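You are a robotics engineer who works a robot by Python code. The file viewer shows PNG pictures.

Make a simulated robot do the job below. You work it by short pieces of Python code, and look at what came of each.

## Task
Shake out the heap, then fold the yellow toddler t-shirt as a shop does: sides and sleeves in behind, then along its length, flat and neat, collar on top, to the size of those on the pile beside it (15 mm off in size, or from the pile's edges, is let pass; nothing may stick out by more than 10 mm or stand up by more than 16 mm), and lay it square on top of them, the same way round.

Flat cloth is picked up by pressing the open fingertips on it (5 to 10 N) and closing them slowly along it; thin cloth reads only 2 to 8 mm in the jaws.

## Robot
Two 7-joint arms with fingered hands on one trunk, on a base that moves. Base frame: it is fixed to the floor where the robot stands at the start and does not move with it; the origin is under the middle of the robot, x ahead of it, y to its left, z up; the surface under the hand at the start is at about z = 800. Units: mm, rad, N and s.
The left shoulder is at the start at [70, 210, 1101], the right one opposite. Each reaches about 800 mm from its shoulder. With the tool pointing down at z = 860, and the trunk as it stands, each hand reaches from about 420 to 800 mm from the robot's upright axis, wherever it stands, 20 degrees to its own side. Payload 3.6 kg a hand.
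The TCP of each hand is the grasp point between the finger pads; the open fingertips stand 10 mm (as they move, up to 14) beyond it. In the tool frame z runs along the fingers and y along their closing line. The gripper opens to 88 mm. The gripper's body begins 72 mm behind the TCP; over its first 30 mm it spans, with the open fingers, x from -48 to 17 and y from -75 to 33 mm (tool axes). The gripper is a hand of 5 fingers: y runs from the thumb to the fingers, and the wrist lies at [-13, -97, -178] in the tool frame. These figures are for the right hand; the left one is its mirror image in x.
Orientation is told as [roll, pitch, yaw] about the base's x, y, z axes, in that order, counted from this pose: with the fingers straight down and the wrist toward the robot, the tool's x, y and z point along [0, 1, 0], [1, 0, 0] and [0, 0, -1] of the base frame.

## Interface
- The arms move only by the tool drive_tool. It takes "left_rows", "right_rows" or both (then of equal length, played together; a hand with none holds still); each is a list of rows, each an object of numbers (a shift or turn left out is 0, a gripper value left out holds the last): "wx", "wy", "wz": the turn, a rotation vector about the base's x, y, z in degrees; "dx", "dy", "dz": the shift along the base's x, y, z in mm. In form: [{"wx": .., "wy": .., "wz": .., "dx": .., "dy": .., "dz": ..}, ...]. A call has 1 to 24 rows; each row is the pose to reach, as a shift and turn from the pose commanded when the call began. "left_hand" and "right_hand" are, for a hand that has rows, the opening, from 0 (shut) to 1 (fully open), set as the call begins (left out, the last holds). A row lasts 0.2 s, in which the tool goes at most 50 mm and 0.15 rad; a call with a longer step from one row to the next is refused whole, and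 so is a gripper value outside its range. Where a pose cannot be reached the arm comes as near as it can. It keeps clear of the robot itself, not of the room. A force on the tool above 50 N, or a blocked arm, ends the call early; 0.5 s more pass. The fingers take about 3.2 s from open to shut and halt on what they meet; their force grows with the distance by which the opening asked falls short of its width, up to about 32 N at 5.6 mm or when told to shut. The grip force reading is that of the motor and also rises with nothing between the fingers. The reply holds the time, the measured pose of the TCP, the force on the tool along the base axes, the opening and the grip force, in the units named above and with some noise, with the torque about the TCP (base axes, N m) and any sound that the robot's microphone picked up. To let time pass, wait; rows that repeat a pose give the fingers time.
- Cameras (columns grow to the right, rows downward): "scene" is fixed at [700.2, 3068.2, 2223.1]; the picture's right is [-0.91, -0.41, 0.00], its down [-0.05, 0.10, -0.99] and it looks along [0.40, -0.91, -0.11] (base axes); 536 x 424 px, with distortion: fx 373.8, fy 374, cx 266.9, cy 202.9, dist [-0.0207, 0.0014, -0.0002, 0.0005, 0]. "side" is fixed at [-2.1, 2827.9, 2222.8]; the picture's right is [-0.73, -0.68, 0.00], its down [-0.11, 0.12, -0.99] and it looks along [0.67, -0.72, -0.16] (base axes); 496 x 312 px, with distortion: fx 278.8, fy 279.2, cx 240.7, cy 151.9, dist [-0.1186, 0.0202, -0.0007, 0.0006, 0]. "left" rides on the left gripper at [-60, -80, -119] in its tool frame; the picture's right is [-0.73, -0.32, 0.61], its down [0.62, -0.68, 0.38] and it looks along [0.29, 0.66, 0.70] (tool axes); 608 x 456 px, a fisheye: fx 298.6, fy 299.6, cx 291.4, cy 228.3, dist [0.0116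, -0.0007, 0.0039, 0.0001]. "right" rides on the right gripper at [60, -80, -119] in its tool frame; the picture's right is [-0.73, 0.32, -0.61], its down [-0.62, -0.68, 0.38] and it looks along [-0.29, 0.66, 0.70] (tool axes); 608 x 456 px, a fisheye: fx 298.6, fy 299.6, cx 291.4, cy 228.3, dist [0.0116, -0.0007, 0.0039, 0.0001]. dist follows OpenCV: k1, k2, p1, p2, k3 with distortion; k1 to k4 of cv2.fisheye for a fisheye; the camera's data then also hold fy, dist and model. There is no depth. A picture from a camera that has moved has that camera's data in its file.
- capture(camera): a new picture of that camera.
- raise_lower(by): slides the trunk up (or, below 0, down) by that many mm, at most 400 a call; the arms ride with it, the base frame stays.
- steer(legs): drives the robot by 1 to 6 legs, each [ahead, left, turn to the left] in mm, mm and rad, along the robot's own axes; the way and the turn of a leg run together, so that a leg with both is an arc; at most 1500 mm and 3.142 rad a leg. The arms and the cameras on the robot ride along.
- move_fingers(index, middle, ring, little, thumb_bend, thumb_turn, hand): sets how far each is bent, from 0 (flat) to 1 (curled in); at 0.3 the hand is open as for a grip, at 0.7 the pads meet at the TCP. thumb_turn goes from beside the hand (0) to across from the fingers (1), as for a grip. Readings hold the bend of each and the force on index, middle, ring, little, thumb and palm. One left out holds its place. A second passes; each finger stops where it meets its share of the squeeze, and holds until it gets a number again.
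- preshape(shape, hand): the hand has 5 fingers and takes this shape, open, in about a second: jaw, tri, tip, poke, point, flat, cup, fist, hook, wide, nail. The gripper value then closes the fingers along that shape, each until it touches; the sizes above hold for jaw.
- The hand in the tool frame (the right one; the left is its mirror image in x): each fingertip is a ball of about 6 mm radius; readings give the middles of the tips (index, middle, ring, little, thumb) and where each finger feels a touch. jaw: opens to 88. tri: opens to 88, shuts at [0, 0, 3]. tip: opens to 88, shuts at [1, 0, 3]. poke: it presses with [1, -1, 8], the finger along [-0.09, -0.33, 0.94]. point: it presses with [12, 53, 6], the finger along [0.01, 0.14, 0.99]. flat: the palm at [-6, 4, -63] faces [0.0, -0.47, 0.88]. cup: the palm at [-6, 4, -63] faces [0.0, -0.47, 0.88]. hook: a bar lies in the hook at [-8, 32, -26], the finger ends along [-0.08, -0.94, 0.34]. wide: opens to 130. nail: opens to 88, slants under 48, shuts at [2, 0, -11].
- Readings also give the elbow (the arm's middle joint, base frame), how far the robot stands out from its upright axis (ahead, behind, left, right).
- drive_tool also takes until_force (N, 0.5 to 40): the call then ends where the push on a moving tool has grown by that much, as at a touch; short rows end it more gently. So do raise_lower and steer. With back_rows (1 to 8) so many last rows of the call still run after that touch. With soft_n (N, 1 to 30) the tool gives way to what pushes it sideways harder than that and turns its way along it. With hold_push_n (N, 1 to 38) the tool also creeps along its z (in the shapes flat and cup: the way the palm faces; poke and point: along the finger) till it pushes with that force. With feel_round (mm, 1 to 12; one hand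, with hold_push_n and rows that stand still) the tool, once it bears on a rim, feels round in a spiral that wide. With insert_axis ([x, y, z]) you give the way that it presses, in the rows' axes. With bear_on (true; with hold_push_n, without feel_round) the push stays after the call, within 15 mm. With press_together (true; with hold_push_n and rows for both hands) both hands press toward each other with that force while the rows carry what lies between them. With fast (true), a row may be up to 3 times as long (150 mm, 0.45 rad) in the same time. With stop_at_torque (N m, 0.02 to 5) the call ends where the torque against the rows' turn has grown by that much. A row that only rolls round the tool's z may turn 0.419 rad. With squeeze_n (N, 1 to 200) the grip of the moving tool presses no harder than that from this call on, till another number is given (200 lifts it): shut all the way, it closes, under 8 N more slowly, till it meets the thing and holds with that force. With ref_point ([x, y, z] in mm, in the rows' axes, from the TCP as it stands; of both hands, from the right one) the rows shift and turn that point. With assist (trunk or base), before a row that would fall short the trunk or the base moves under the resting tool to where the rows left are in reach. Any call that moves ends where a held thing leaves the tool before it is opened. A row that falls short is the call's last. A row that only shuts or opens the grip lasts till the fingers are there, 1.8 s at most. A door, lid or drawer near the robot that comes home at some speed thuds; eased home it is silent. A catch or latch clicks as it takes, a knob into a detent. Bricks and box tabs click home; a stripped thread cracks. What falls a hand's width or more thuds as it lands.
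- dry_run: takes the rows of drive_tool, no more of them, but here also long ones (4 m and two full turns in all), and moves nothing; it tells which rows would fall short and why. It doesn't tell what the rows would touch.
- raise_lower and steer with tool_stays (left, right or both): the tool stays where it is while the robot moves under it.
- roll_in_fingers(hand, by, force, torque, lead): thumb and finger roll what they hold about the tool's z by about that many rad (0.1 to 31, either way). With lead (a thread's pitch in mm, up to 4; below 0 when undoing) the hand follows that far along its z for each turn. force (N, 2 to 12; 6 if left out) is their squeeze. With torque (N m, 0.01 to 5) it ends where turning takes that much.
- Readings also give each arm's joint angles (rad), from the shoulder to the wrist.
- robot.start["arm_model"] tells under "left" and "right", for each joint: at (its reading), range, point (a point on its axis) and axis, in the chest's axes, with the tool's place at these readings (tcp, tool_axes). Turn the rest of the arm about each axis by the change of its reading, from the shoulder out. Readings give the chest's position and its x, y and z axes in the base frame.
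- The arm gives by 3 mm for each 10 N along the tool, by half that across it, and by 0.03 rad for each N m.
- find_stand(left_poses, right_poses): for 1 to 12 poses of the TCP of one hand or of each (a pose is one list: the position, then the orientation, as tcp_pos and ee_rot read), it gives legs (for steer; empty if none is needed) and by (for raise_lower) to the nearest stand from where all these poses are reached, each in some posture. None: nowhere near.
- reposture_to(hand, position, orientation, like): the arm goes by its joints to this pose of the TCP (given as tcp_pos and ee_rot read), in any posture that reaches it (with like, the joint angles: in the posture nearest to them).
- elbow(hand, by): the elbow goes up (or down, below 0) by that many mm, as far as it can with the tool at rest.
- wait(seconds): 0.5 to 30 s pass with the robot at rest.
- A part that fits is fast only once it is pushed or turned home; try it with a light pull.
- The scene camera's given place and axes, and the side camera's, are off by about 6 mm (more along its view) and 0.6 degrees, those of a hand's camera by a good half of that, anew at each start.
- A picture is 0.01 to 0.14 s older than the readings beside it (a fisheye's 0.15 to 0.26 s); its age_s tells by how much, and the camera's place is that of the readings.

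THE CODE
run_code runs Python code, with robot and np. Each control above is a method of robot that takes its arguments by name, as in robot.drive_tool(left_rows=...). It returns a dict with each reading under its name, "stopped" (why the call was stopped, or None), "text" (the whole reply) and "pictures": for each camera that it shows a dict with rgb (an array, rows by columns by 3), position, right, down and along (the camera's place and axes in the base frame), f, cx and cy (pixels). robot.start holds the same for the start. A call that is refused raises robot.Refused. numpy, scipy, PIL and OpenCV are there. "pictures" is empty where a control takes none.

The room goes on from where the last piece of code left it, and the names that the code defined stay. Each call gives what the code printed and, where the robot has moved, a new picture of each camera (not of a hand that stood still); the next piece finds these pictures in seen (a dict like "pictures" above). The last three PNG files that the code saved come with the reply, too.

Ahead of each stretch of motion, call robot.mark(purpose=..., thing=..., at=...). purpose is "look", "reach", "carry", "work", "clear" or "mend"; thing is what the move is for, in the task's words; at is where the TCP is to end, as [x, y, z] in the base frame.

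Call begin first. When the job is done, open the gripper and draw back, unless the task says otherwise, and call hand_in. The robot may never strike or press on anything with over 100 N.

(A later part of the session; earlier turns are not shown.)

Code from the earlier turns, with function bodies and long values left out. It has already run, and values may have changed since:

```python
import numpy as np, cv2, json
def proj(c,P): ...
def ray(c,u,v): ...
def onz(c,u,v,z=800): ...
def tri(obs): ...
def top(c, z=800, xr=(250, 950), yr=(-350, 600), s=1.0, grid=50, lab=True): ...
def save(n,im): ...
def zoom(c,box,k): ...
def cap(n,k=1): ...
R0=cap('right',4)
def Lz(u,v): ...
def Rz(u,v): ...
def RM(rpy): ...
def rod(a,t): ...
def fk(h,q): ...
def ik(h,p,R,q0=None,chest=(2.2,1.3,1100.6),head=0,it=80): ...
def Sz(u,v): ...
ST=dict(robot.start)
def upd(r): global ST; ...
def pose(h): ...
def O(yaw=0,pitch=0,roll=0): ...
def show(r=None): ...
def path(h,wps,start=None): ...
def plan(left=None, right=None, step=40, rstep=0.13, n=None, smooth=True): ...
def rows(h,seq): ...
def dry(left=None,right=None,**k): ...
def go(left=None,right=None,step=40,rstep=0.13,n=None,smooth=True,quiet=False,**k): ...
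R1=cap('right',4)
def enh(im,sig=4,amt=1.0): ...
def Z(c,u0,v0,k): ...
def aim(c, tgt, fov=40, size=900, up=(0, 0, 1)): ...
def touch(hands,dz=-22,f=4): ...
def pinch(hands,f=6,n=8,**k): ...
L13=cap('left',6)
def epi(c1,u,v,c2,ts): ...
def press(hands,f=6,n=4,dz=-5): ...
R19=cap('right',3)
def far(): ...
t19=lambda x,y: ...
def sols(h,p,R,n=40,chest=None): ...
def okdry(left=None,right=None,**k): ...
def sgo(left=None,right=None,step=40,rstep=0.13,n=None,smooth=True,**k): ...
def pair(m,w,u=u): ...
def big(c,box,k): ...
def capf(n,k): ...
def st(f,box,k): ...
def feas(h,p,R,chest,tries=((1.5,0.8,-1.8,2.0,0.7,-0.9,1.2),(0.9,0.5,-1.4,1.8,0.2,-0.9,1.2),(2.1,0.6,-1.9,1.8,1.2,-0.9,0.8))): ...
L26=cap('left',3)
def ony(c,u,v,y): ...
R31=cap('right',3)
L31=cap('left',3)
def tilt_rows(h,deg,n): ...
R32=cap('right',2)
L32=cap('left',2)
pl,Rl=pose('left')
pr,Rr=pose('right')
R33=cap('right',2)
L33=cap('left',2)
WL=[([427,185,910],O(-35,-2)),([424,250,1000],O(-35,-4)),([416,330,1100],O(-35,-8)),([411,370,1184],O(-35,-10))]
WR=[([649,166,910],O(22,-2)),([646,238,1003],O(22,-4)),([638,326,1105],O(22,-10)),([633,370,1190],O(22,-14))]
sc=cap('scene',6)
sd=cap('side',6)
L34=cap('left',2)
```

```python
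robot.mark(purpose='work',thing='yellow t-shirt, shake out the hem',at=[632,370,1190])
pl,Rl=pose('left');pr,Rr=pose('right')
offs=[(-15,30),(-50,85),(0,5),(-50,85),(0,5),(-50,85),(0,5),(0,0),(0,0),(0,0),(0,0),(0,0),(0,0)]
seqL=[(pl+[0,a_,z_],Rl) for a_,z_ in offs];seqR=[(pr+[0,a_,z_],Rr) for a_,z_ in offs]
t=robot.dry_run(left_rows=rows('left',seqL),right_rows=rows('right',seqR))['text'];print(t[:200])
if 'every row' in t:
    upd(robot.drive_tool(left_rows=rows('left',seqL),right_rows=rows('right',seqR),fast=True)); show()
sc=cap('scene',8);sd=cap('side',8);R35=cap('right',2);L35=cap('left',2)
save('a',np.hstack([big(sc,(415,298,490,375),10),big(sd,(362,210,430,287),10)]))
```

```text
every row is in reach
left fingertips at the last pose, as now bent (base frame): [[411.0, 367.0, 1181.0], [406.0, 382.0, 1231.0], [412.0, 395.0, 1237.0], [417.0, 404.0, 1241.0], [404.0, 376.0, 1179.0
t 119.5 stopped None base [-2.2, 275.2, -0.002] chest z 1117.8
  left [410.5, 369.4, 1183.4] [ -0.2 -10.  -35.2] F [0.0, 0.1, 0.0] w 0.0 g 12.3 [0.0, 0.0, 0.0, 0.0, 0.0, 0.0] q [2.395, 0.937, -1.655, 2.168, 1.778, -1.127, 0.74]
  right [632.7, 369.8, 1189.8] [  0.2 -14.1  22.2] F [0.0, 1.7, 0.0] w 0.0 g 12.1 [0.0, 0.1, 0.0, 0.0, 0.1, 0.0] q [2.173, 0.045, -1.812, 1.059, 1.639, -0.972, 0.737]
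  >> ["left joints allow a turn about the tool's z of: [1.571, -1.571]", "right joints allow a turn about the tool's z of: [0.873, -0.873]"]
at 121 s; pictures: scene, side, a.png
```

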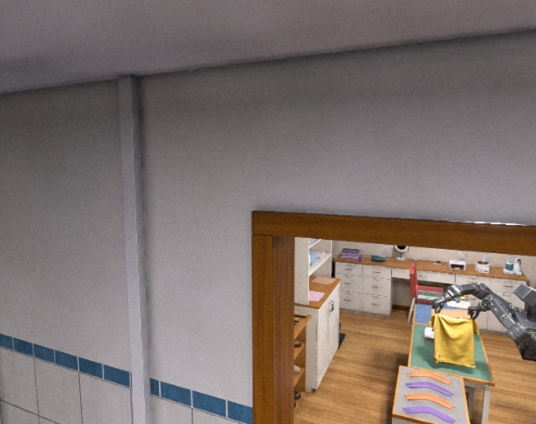

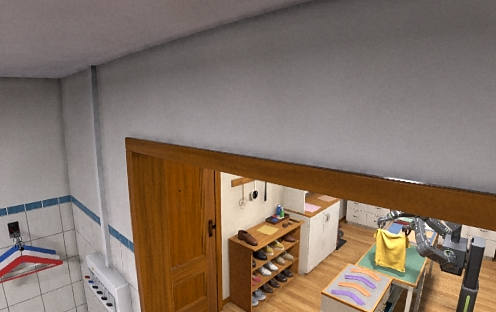

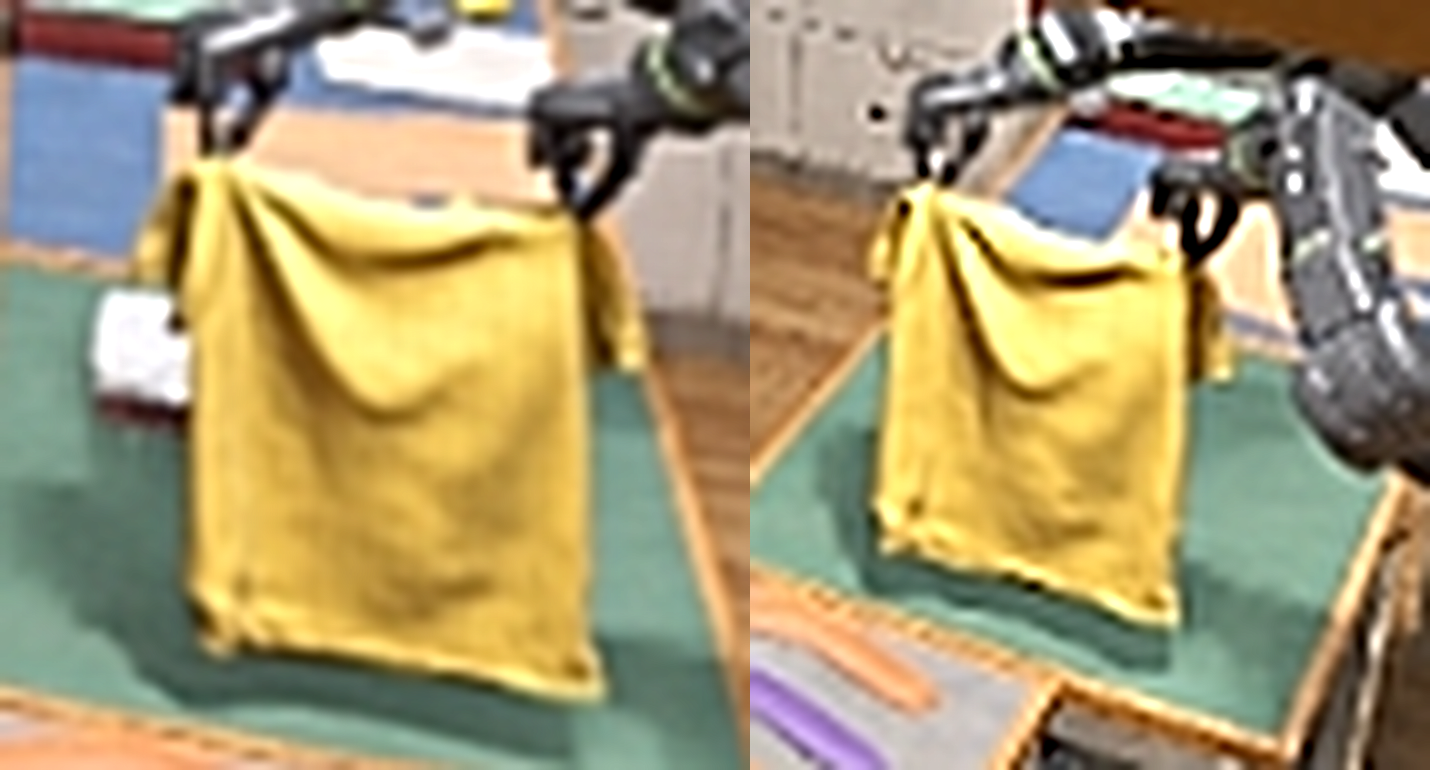

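```python
robot.mark(purpose='work',thing='yellow t-shirt, lay it flat, back up',at=[633,75,814])
WL=[([410,402,1156],O(-35,-10)),([410,398,1132],O(-35,-9)),([410,350,1088],O(-35,-7)),([410,260,1010],O(-35,-4)),([410,170,925],O(-35,-2))]
WR=[([634,402,1162],O(22,-14)),([634,398,1138],O(22,-13)),([635,348,1093],O(22,-10)),([636,256,1013],O(22,-5)),([636,164,927],O(22,-2))]
sgo(WL,WR,step=20)
sc=cap('scene',6);sd=cap('side',6);R36=cap('right',2);L36=cap('left',2)
save('a',np.hstack([big(sc,(415,315,490,380),11),big(sd,(362,222,430,287),11)]))
```

```text
t 125.9 stopped None base [-2.2, 275.2, -0.002] chest z 1117.5
  left [410.1, 168.3, 925.2] [ -0.1  -1.9 -34.8] F [0.0, -0.4, 0.6] w 0.0 g 11.7 [0.0, 0.1, 0.0, 0.1, 0.1, 0.1] q [1.888, 0.168, -1.901, 2.058, 0.99, -1.045, 1.539]
  right [636.2, 163.8, 927.0] [ 0.2 -1.8 22.1] F [-0.7, 0.4, 0.0] w 0.0 g 12.1 [0.0, 0.0, 0.0, 0.1, 0.0, 0.0] q [1.78, 0.595, -1.93, 1.511, 1.333, -0.768, 0.702]
  >> ["left joints allow a turn about the tool's z of: [0.698, -1.222]", "right joints allow a turn about the tool's z of: [1.745, -1.222]"]
at 126 s; pictures: scene, right, left, side, a.png
```

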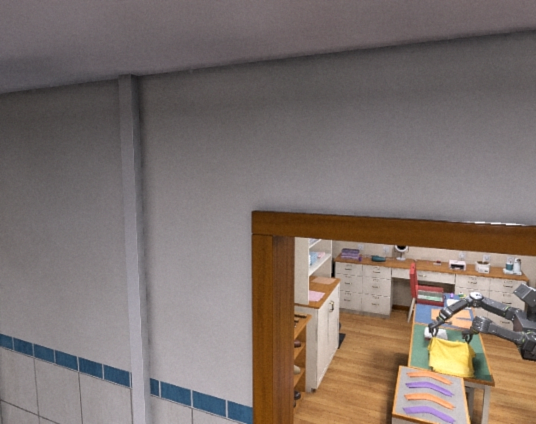

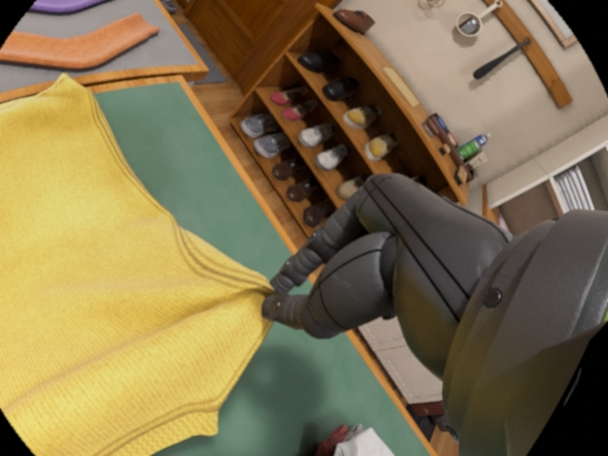

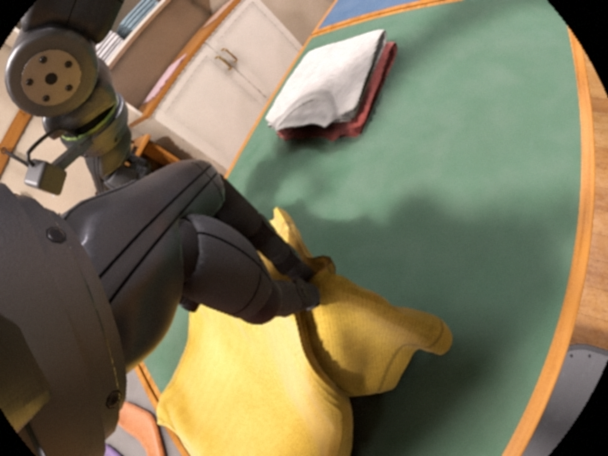

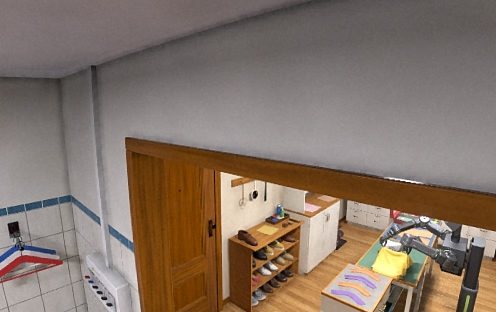

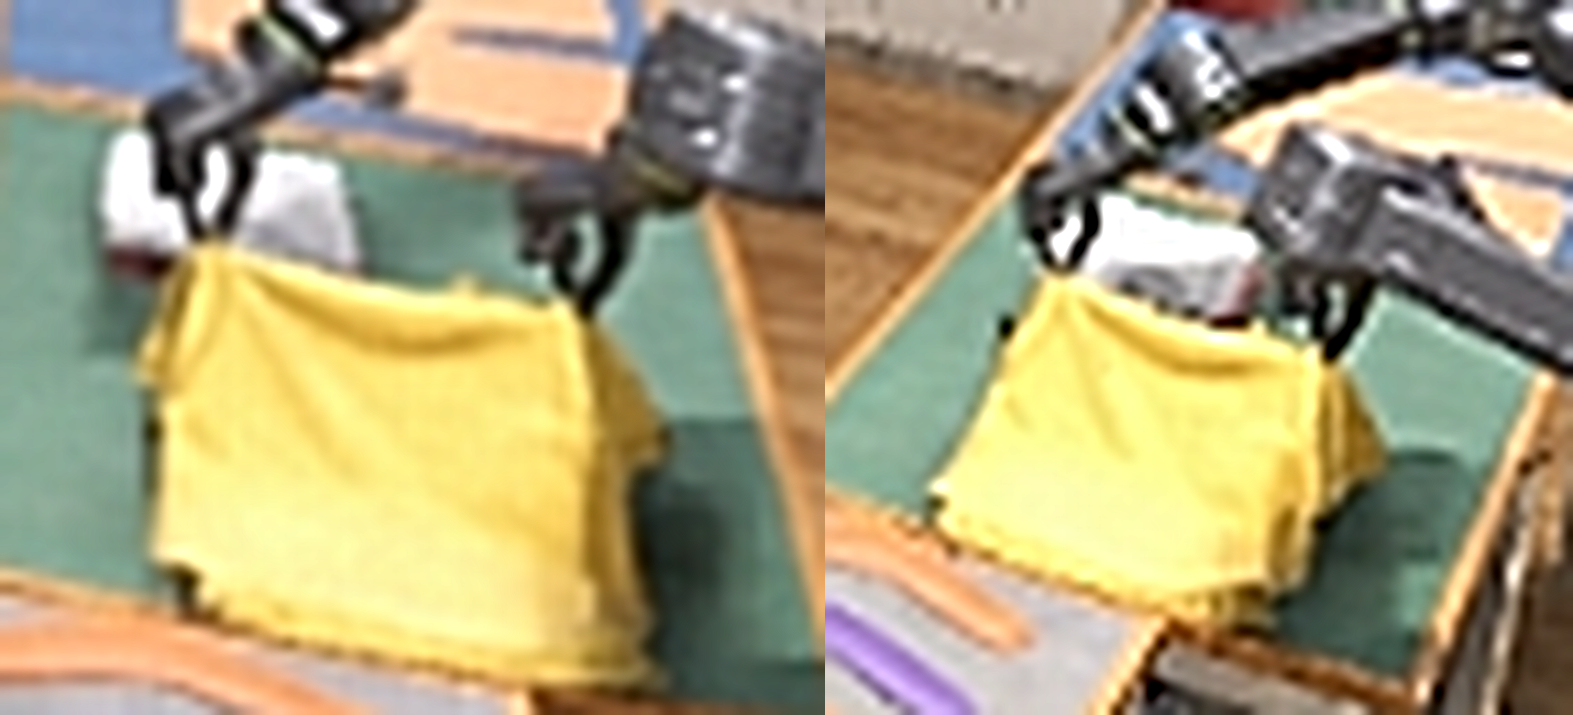

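```python
sc=cap('scene',12);sd=cap('side',12);R36=cap('right',4);L36=cap('left',4)
save('a',np.hstack([big(sc,(422,335,482,382),14),big(sd,(366,242,420,289),14)]))
save('b',enh(aim(R36,[620,380,810],fov=50,size=800)['rgb']))
save('c',enh(aim(L36,[430,330,810],fov=70,size=800)['rgb']))
```

```text
at 126 s; pictures: a.png, b.png, c.png
```

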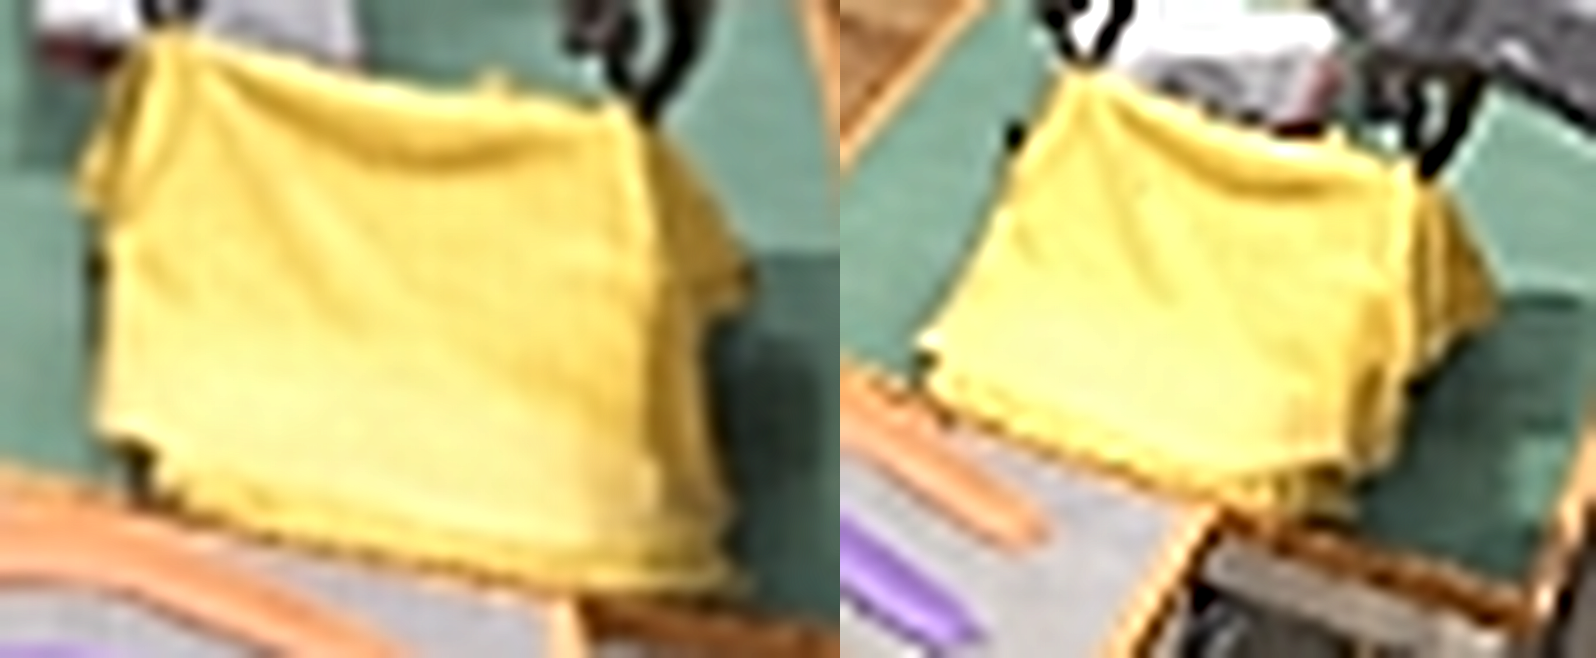

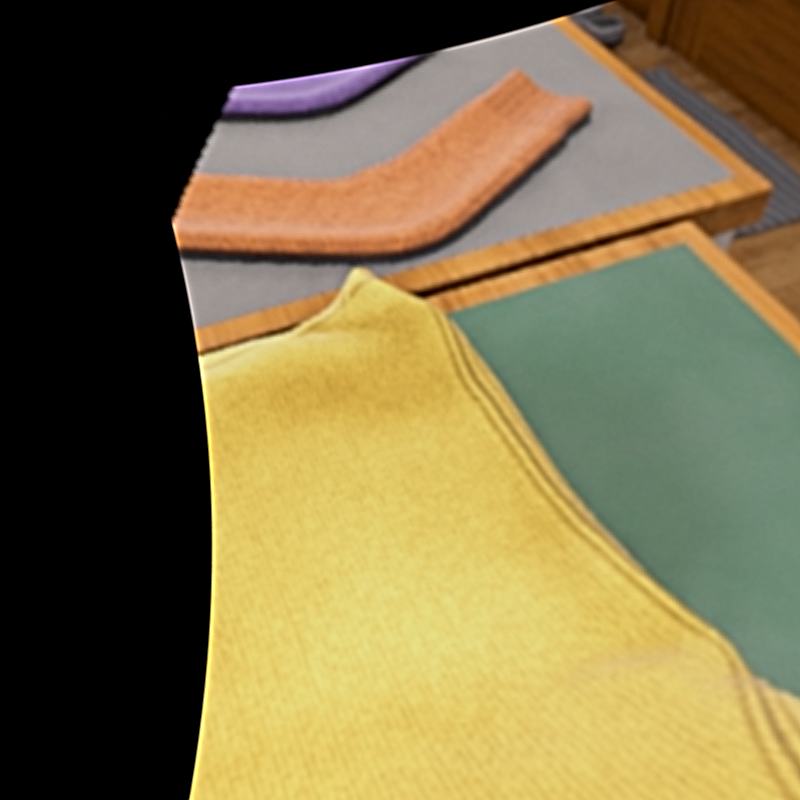

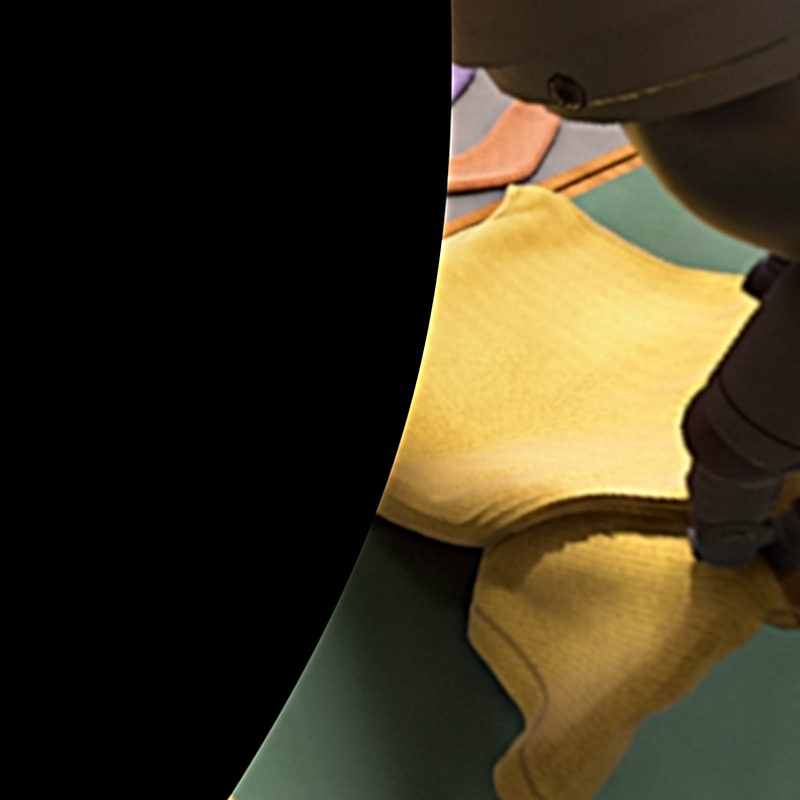

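```python
WL=[([424,125,912],O(-36,-2)),([422,98,880],O(-38,-2)),([408,80,848],O(-40,-2))]
WR=[([650,120,912],O(22,-2)),([648,93,880],O(22,-2)),([634,75,848],O(22,-2))]
sgo(WL,WR,step=14)
sc=cap('scene',6);sd=cap('side',6);R37=cap('right',2);L37=cap('left',2)
save('a',np.hstack([big(sc,(415,325,490,382),11),big(sd,(362,232,430,289),11)]))
```

```text
t 129.2 stopped None base [-2.2, 275.2, -0.002] chest z 1116.7
  left [407.9, 81.7, 848.0] [  0.   -2.2 -40.2] F [0.1, 0.2, 0.1] w 0.0 g 12.0 [0.0, 0.1, 0.0, 0.0, 0.0, 0.0] q [1.473, -0.044, -1.782, 1.744, 0.759, -1.138, 1.323]
  right [634.3, 75.0, 848.2] [-0.2 -2.3 21.6] F [-0.4, 0.7, 0.2] w 0.0 g 11.9 [0.0, 0.0, 0.0, 0.0, 0.1, 0.0] q [1.66, 0.757, -2.005, 1.489, 1.285, -0.576, 0.576]
  >> ["left joints allow a turn about the tool's z of: [1.92, -0.873]", "right joints allow a turn about the tool's z of: [1.92, 0.0]"]
at 129 s; pictures: scene, right, left, side, a.png
```

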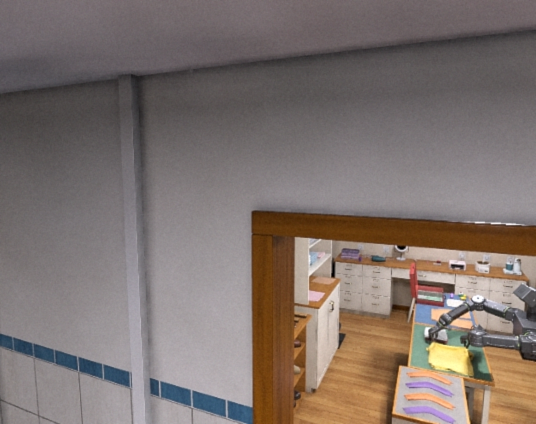

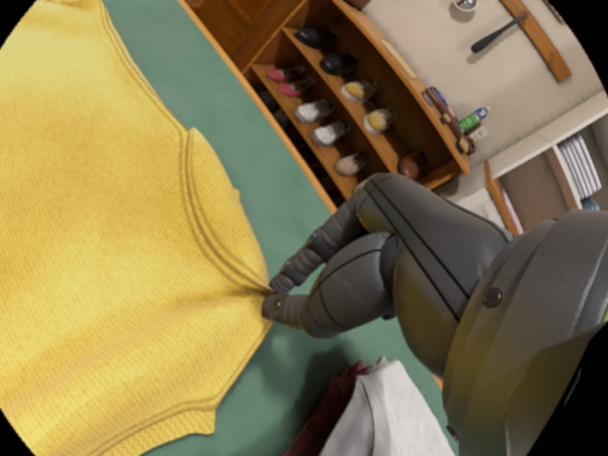

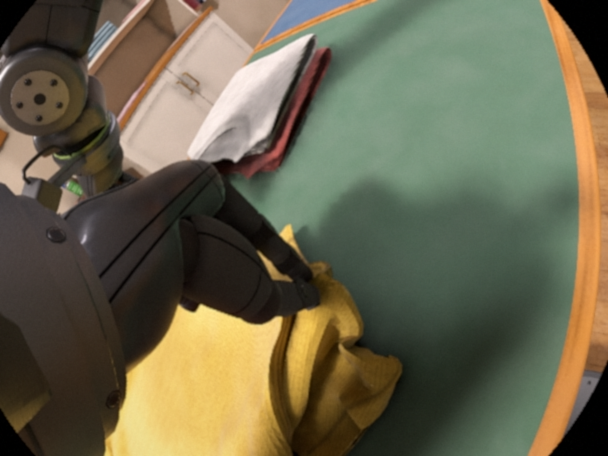

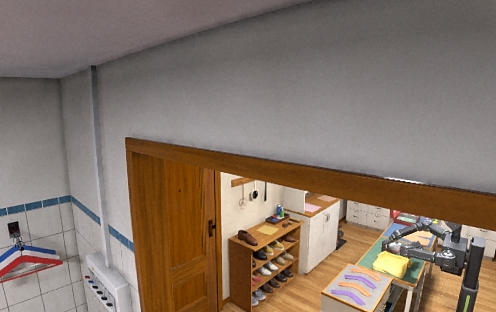

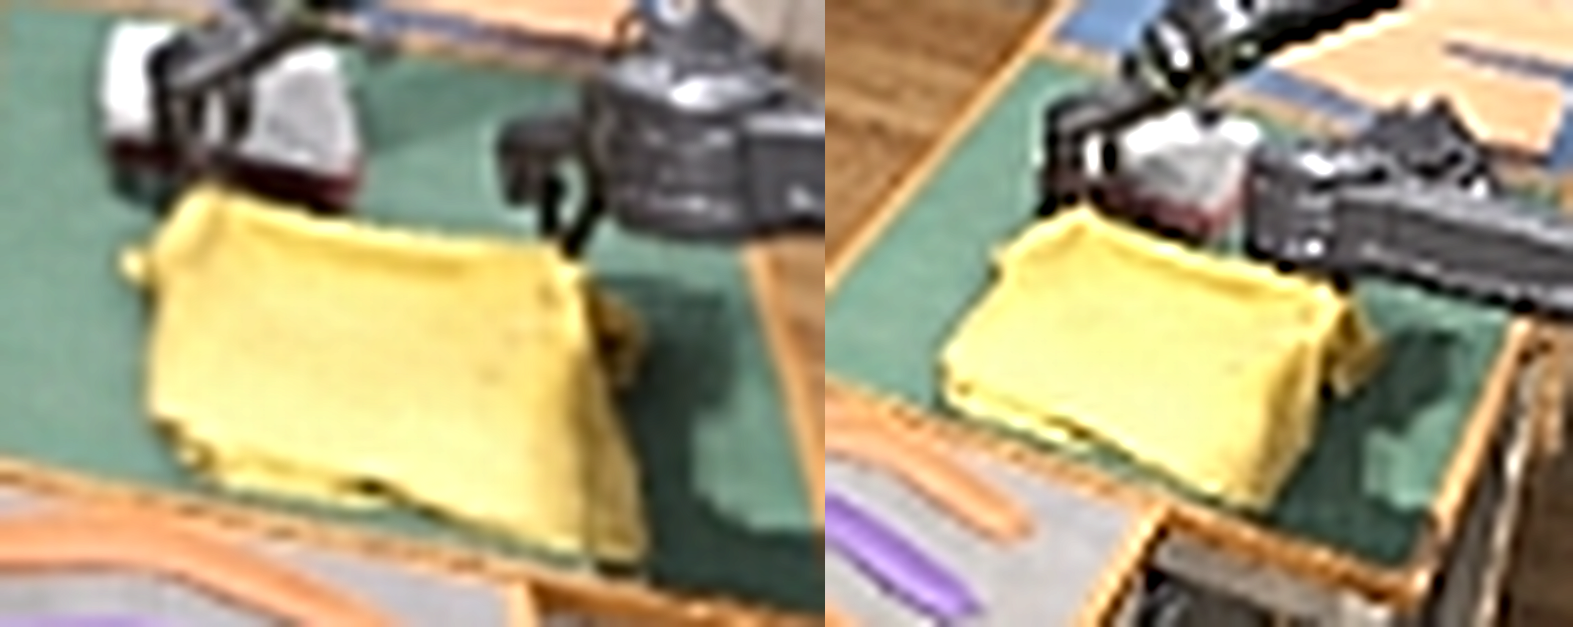

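```python
sgo([([405,70,828],O(-40,-2)),([404,66,817],O(-40,-2))],[([631,64,828],O(22,-2)),([630,60,817],O(22,-2))],step=12,quiet=True)
robot.mark(purpose='clear',thing='yellow t-shirt',at=[560,110,990])
def release(hands,op=0.38,n=6,dz=0):
    a={}
    for h in hands: a[h+'_rows']=[dict(dz=dz*(i+1)/n) for i in range(n)]; a[h+'_hand']=op
    r=upd(robot.drive_tool(**a)); show(); return r
release(['left','right'])
WL=[([404,70,860],O(-40)),([440,230,950],O(-30)),([500,400,1000],O(-20))]
WR=[([630,62,860],O(22)),([600,80,950],O(20)),([540,110,1020],O(15))]
sgo(WL,WR,step=40)
R38=cap('right',4);L38=cap('left',4)
save('b',top(L38,z=803,xr=(270,800),yr=(-30,470),s=2))
save('c',top(R38,z=803,xr=(270,800),yr=(-30,470),s=2))
```

```text
t 132.6 stopped None base [-2.1, 275.2, -0.002] chest z 1116.8
  left [403.9, 66.4, 816.6] [  0.   -2.  -39.7] F [-0.3, -0.7, 0.8] w 33.5 g 0.1 [0.0, 0.1, 0.1, 0.0, 0.0, 0.0] q [1.328, -0.087, -1.754, 1.656, 0.658, -1.168, 1.272]
  right [629.6, 59.6, 816.9] [-0.1 -1.8 22.1] F [-0.4, 0.5, 0.3] w 33.8 g 0.1 [0.0, 0.0, 0.0, 0.1, 0.0, 0.1] q [1.602, 0.771, -2.021, 1.456, 1.285, -0.517, 0.536]
  >> ["left joints allow a turn about the tool's z of: [1.745, -0.698]", "right joints allow a turn about the tool's z of: [2.094, 0.0]"]
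t 136.1 stopped None base [-2.2, 275.2, -0.002] chest z 1117.5
  left [499.9, 400.3, 1000.1] [  0.2  -0.2 -20.2] F [-0.1, -1.2, 0.3] w 33.5 g 0.1 [0.0, 0.0, 0.0, 0.0, 0.0, 0.0] q [1.855, 0.894, -1.695, 2.105, 1.251, -1.157, 0.962]
  right [540.3, 110.7, 1019.9] [ 0.2 -0.1 14.9] F [-0.5, -0.1, -0.3] w 33.8 g 0.0 [0.0, 0.0, 0.1, 0.1, 0.0, 0.0] q [2.058, 0.888, -1.913, 1.946, 1.381, -1.045, 0.883]
  >> ["left joints allow a turn about the tool's z of: [1.745, -1.745]", "right joints allow a turn about the tool's z of: [1.571, -1.571]"]
at 136 s; pictures: scene, right, left, side, b.png, c.png
```

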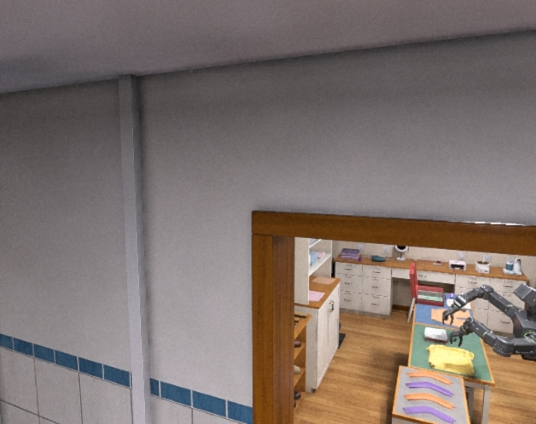

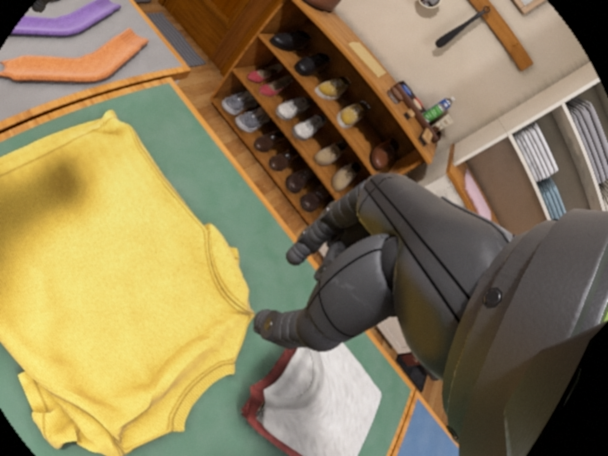

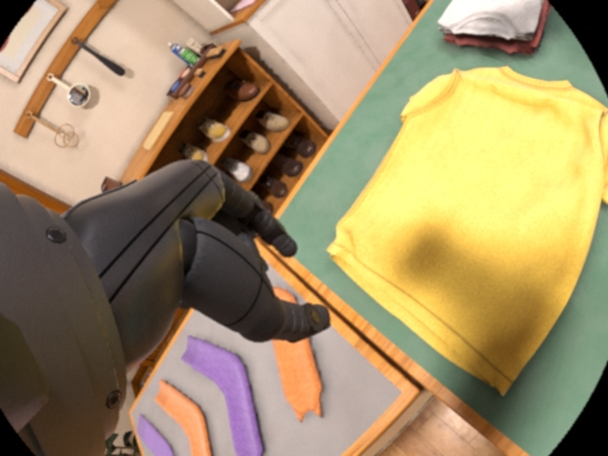

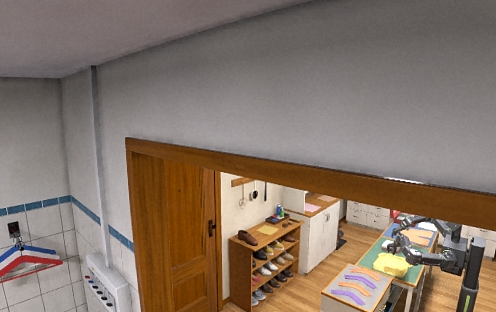

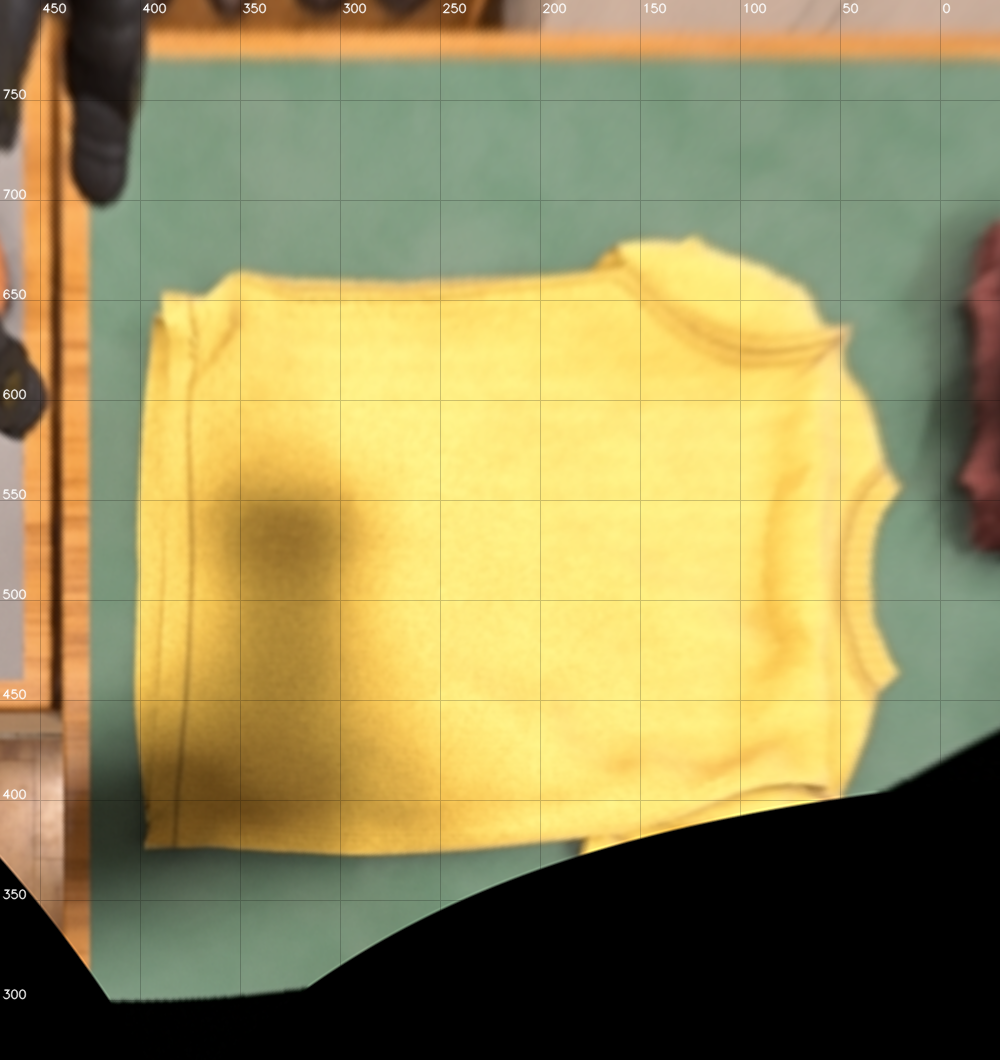

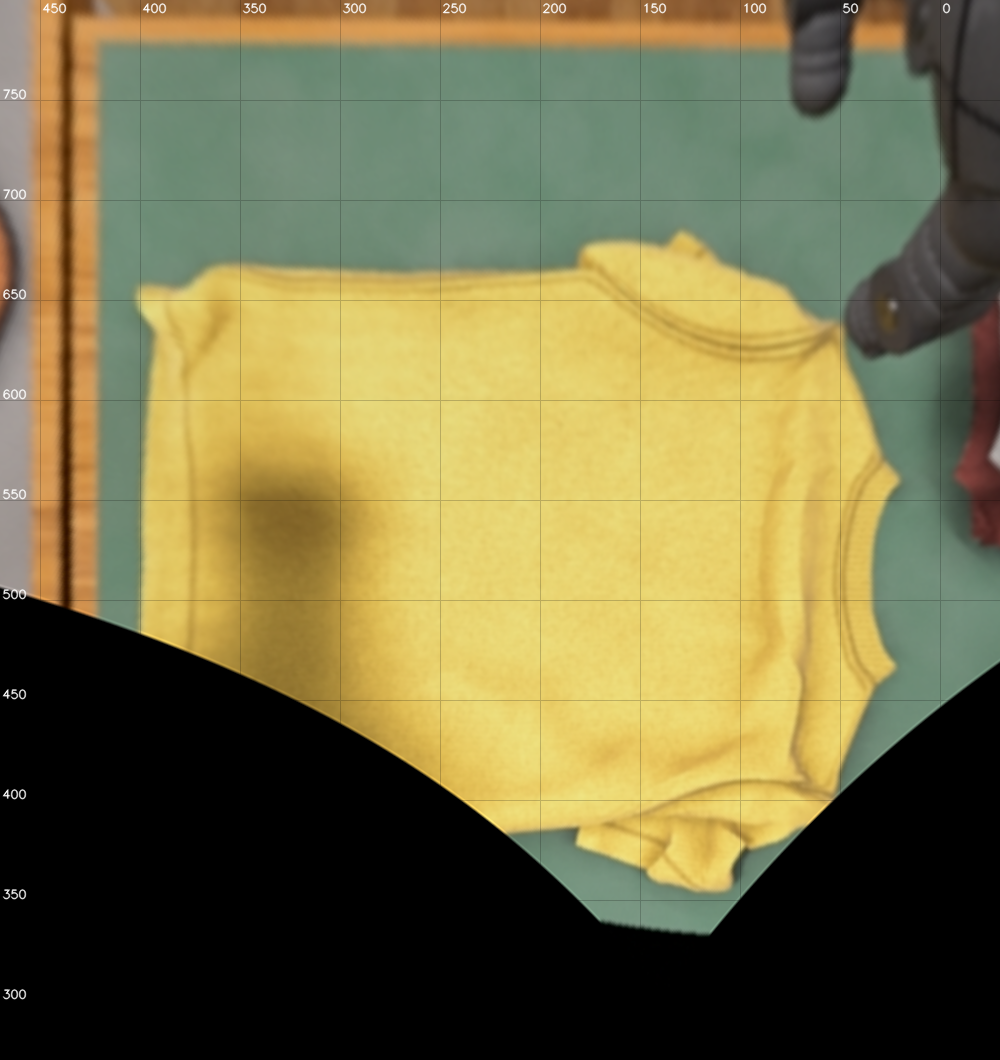

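```python
ims=[top(c,z=829,xr=(500,730),yr=(-235,15),s=2,grid=25,lab=(i==0)) for i,c in enumerate((R0,R1,L26,L34,L13,R19))]
save('a',np.vstack([np.hstack(ims[:3]),np.hstack(ims[3:])]))
save('b',np.hstack([enh(aim(R38,[375,125,808],fov=36,size=750,up=(1,0,0))['rgb'],6),enh(aim(R38,[660,125,808],fov=32,size=750)['rgb'],6)]))
```

```text
at 136 s; pictures: a.png, b.png
```

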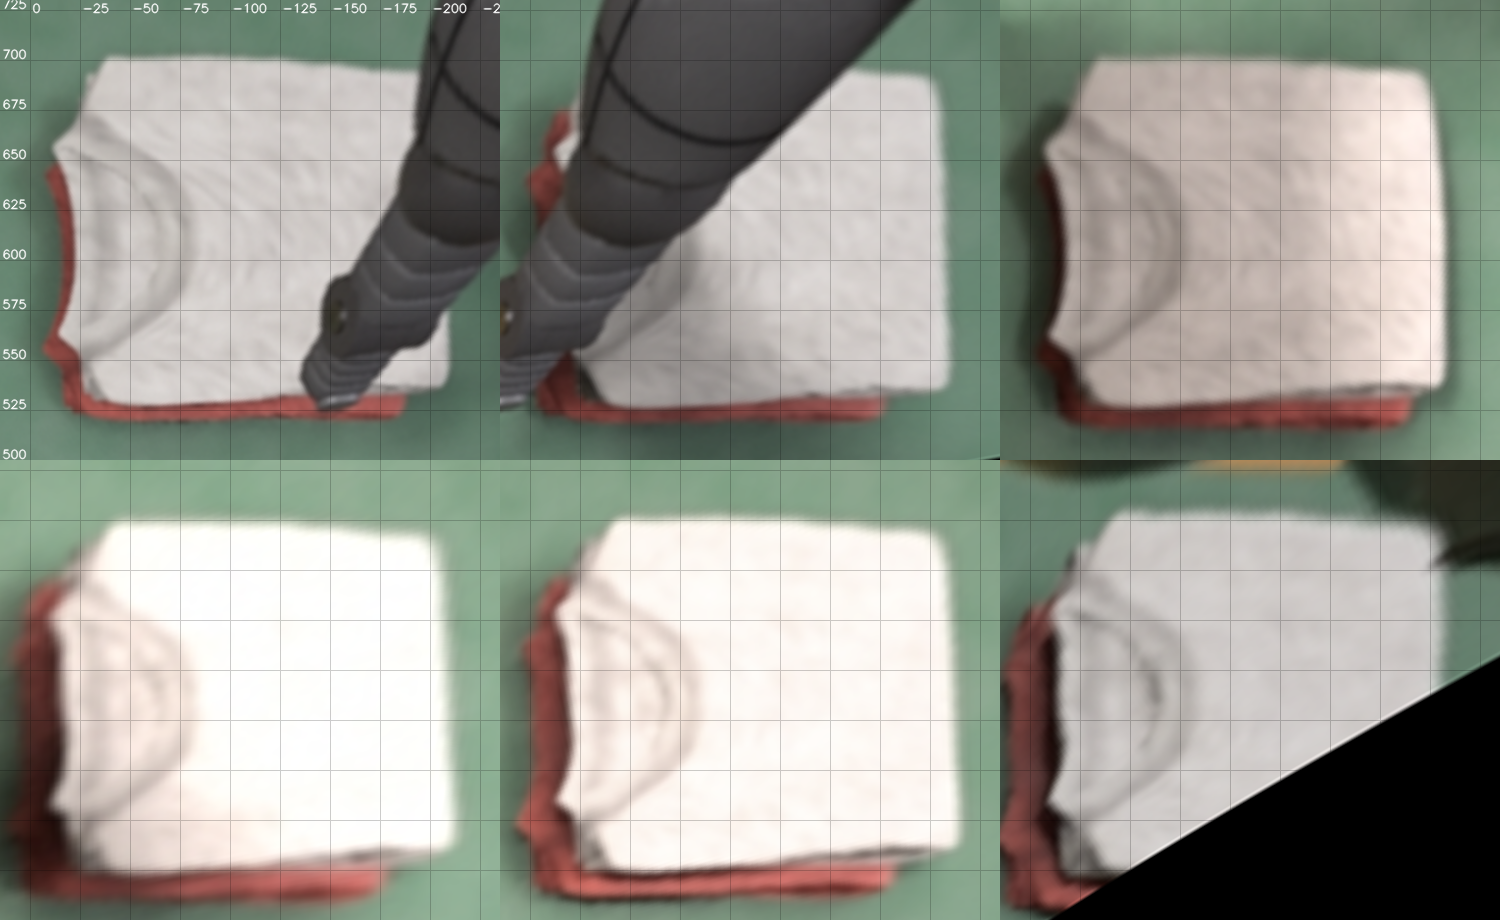

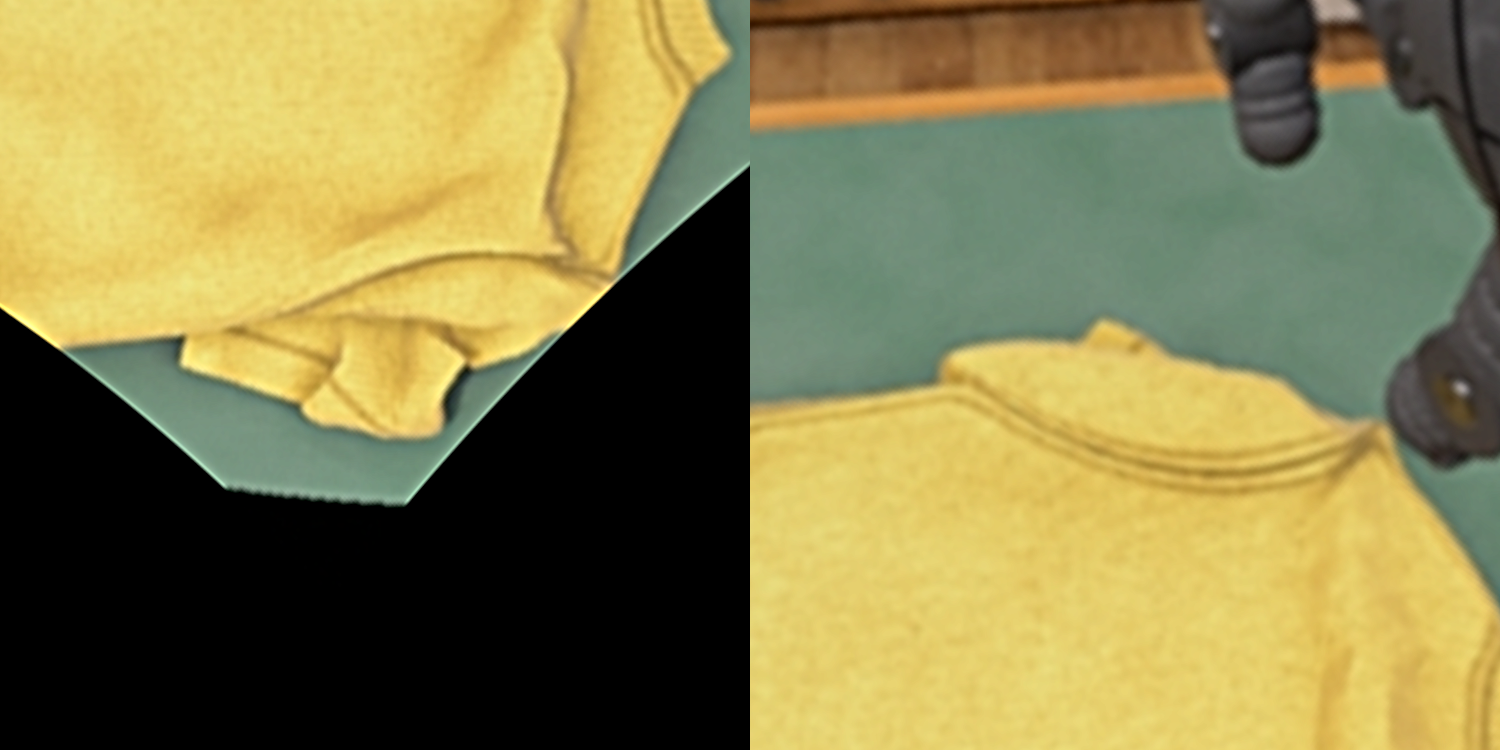

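```python
for cz in (1117,1180,1240):
    chs=(0,275,cz)
    print(cz,'R',[feas('right',p,O(*o),chs) for p,o in (([364,116,812],(0,0)),([364,116,812],(15,0)),([350,116,850],(0,0)),([360,116,885],(0,0)),([360,116,885],(15,0)),([430,116,912],(0,10)),([535,116,825],(0,25)))],
      'L',[feas('left',p,O(*o),chs) for p,o in (([387,380,812],(0,0)),([430,380,845],(0,12)),([462,380,818],(0,25)))],
      'far R',[feas('right',p,O(*o),chs) for p,o in (([690,125,812],(0,0)),([700,116,860],(0,0)),([495,116,825],(0,-25)))],
      'far L',[feas('left',p,O(*o),chs) for p,o in (([650,375,812],(0,0)),([568,378,818],(0,-25)))])
```

```text
1117 R [False, False, False, False, False, True, True] L [True, True, True] far R [True, True, True] far L [True, True]
1180 R [True, True, False, False, False, True, True] L [True, True, True] far R [True, True, True] far L [True, True]
1240 R [True, True, True, True, True, True, True] L [True, True, True] far R [True, True, True] far L [True, True]
at 136 s; pictures: none, as the robot has not moved
```

```python
robot.mark(purpose='reach',thing='yellow t-shirt, near sleeve and hem corner',at=[364,116,812])
upd(robot.raise_lower(by=122,tool_stays='both')); show()
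WL=[([420,388,900],O(-6,-2)),([388,380,845],O(0,-3))]
WR=[([420,114,900],O(8,-2)),([366,116,845],O(4,-3))]
sgo(WL,WR,step=38,left_hand=0.3,right_hand=0.27)
R39=cap('right',4);L39=cap('left',4)
save('b',enh(top(L39,z=803,xr=(330,480),yr=(290,440),s=6,grid=10),6))
save('c',enh(top(R39,z=806,xr=(320,470),yr=(45,195),s=6,grid=10),6))
```

```text
t 138.4 stopped None base [-2.2, 275.2, -0.002] chest z 1237.9
  left [499.7, 400.5, 1000.0] [  0.2   0.  -20.1] F [0.0, -0.5, 0.4] w 33.5 g 0.1 [0.0, 0.0, 0.1, 0.1, 0.1, 0.0] q [1.618, 0.88, -1.827, 2.107, 0.895, -1.004, 1.11]
  right [540.2, 111.5, 1019.5] [ 0.2 -0.1 15. ] F [-0.3, 0.1, 0.2] w 33.8 g 0.0 [0.0, 0.0, 0.0, 0.0, 0.0, 0.1] q [1.845, 0.873, -2.042, 1.974, 1.038, -0.866, 1.091]
t 140.4 stopped None base [-2.1, 275.2, -0.002] chest z 1239.1
  left [388.2, 379.8, 845.4] [ 0.1 -3.  -0.2] F [0.3, -0.6, -0.1] w 28.0 g 0.1 [0.1, 0.0, 0.1, 0.0, 0.0, 0.0] q [1.155, 0.705, -2.007, 2.22, 0.155, -1.415, 1.874]
  right [365.6, 114.8, 845.7] [-0.1 -3.   4.2] F [-0.3, 0.0, 0.0] w 21.0 g 0.1 [0.1, 0.1, 0.0, 0.1, 0.0, 0.0] q [1.25, 0.909, -2.178, 2.325, 0.031, -1.262, 1.864]
  >> ["left joints allow a turn about the tool's z of: [1.396, 0.0]", "right joints allow a turn about the tool's z of: [0.175, -1.047]"]
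at 140 s; pictures: scene, right, left, side, b.png, c.png
```

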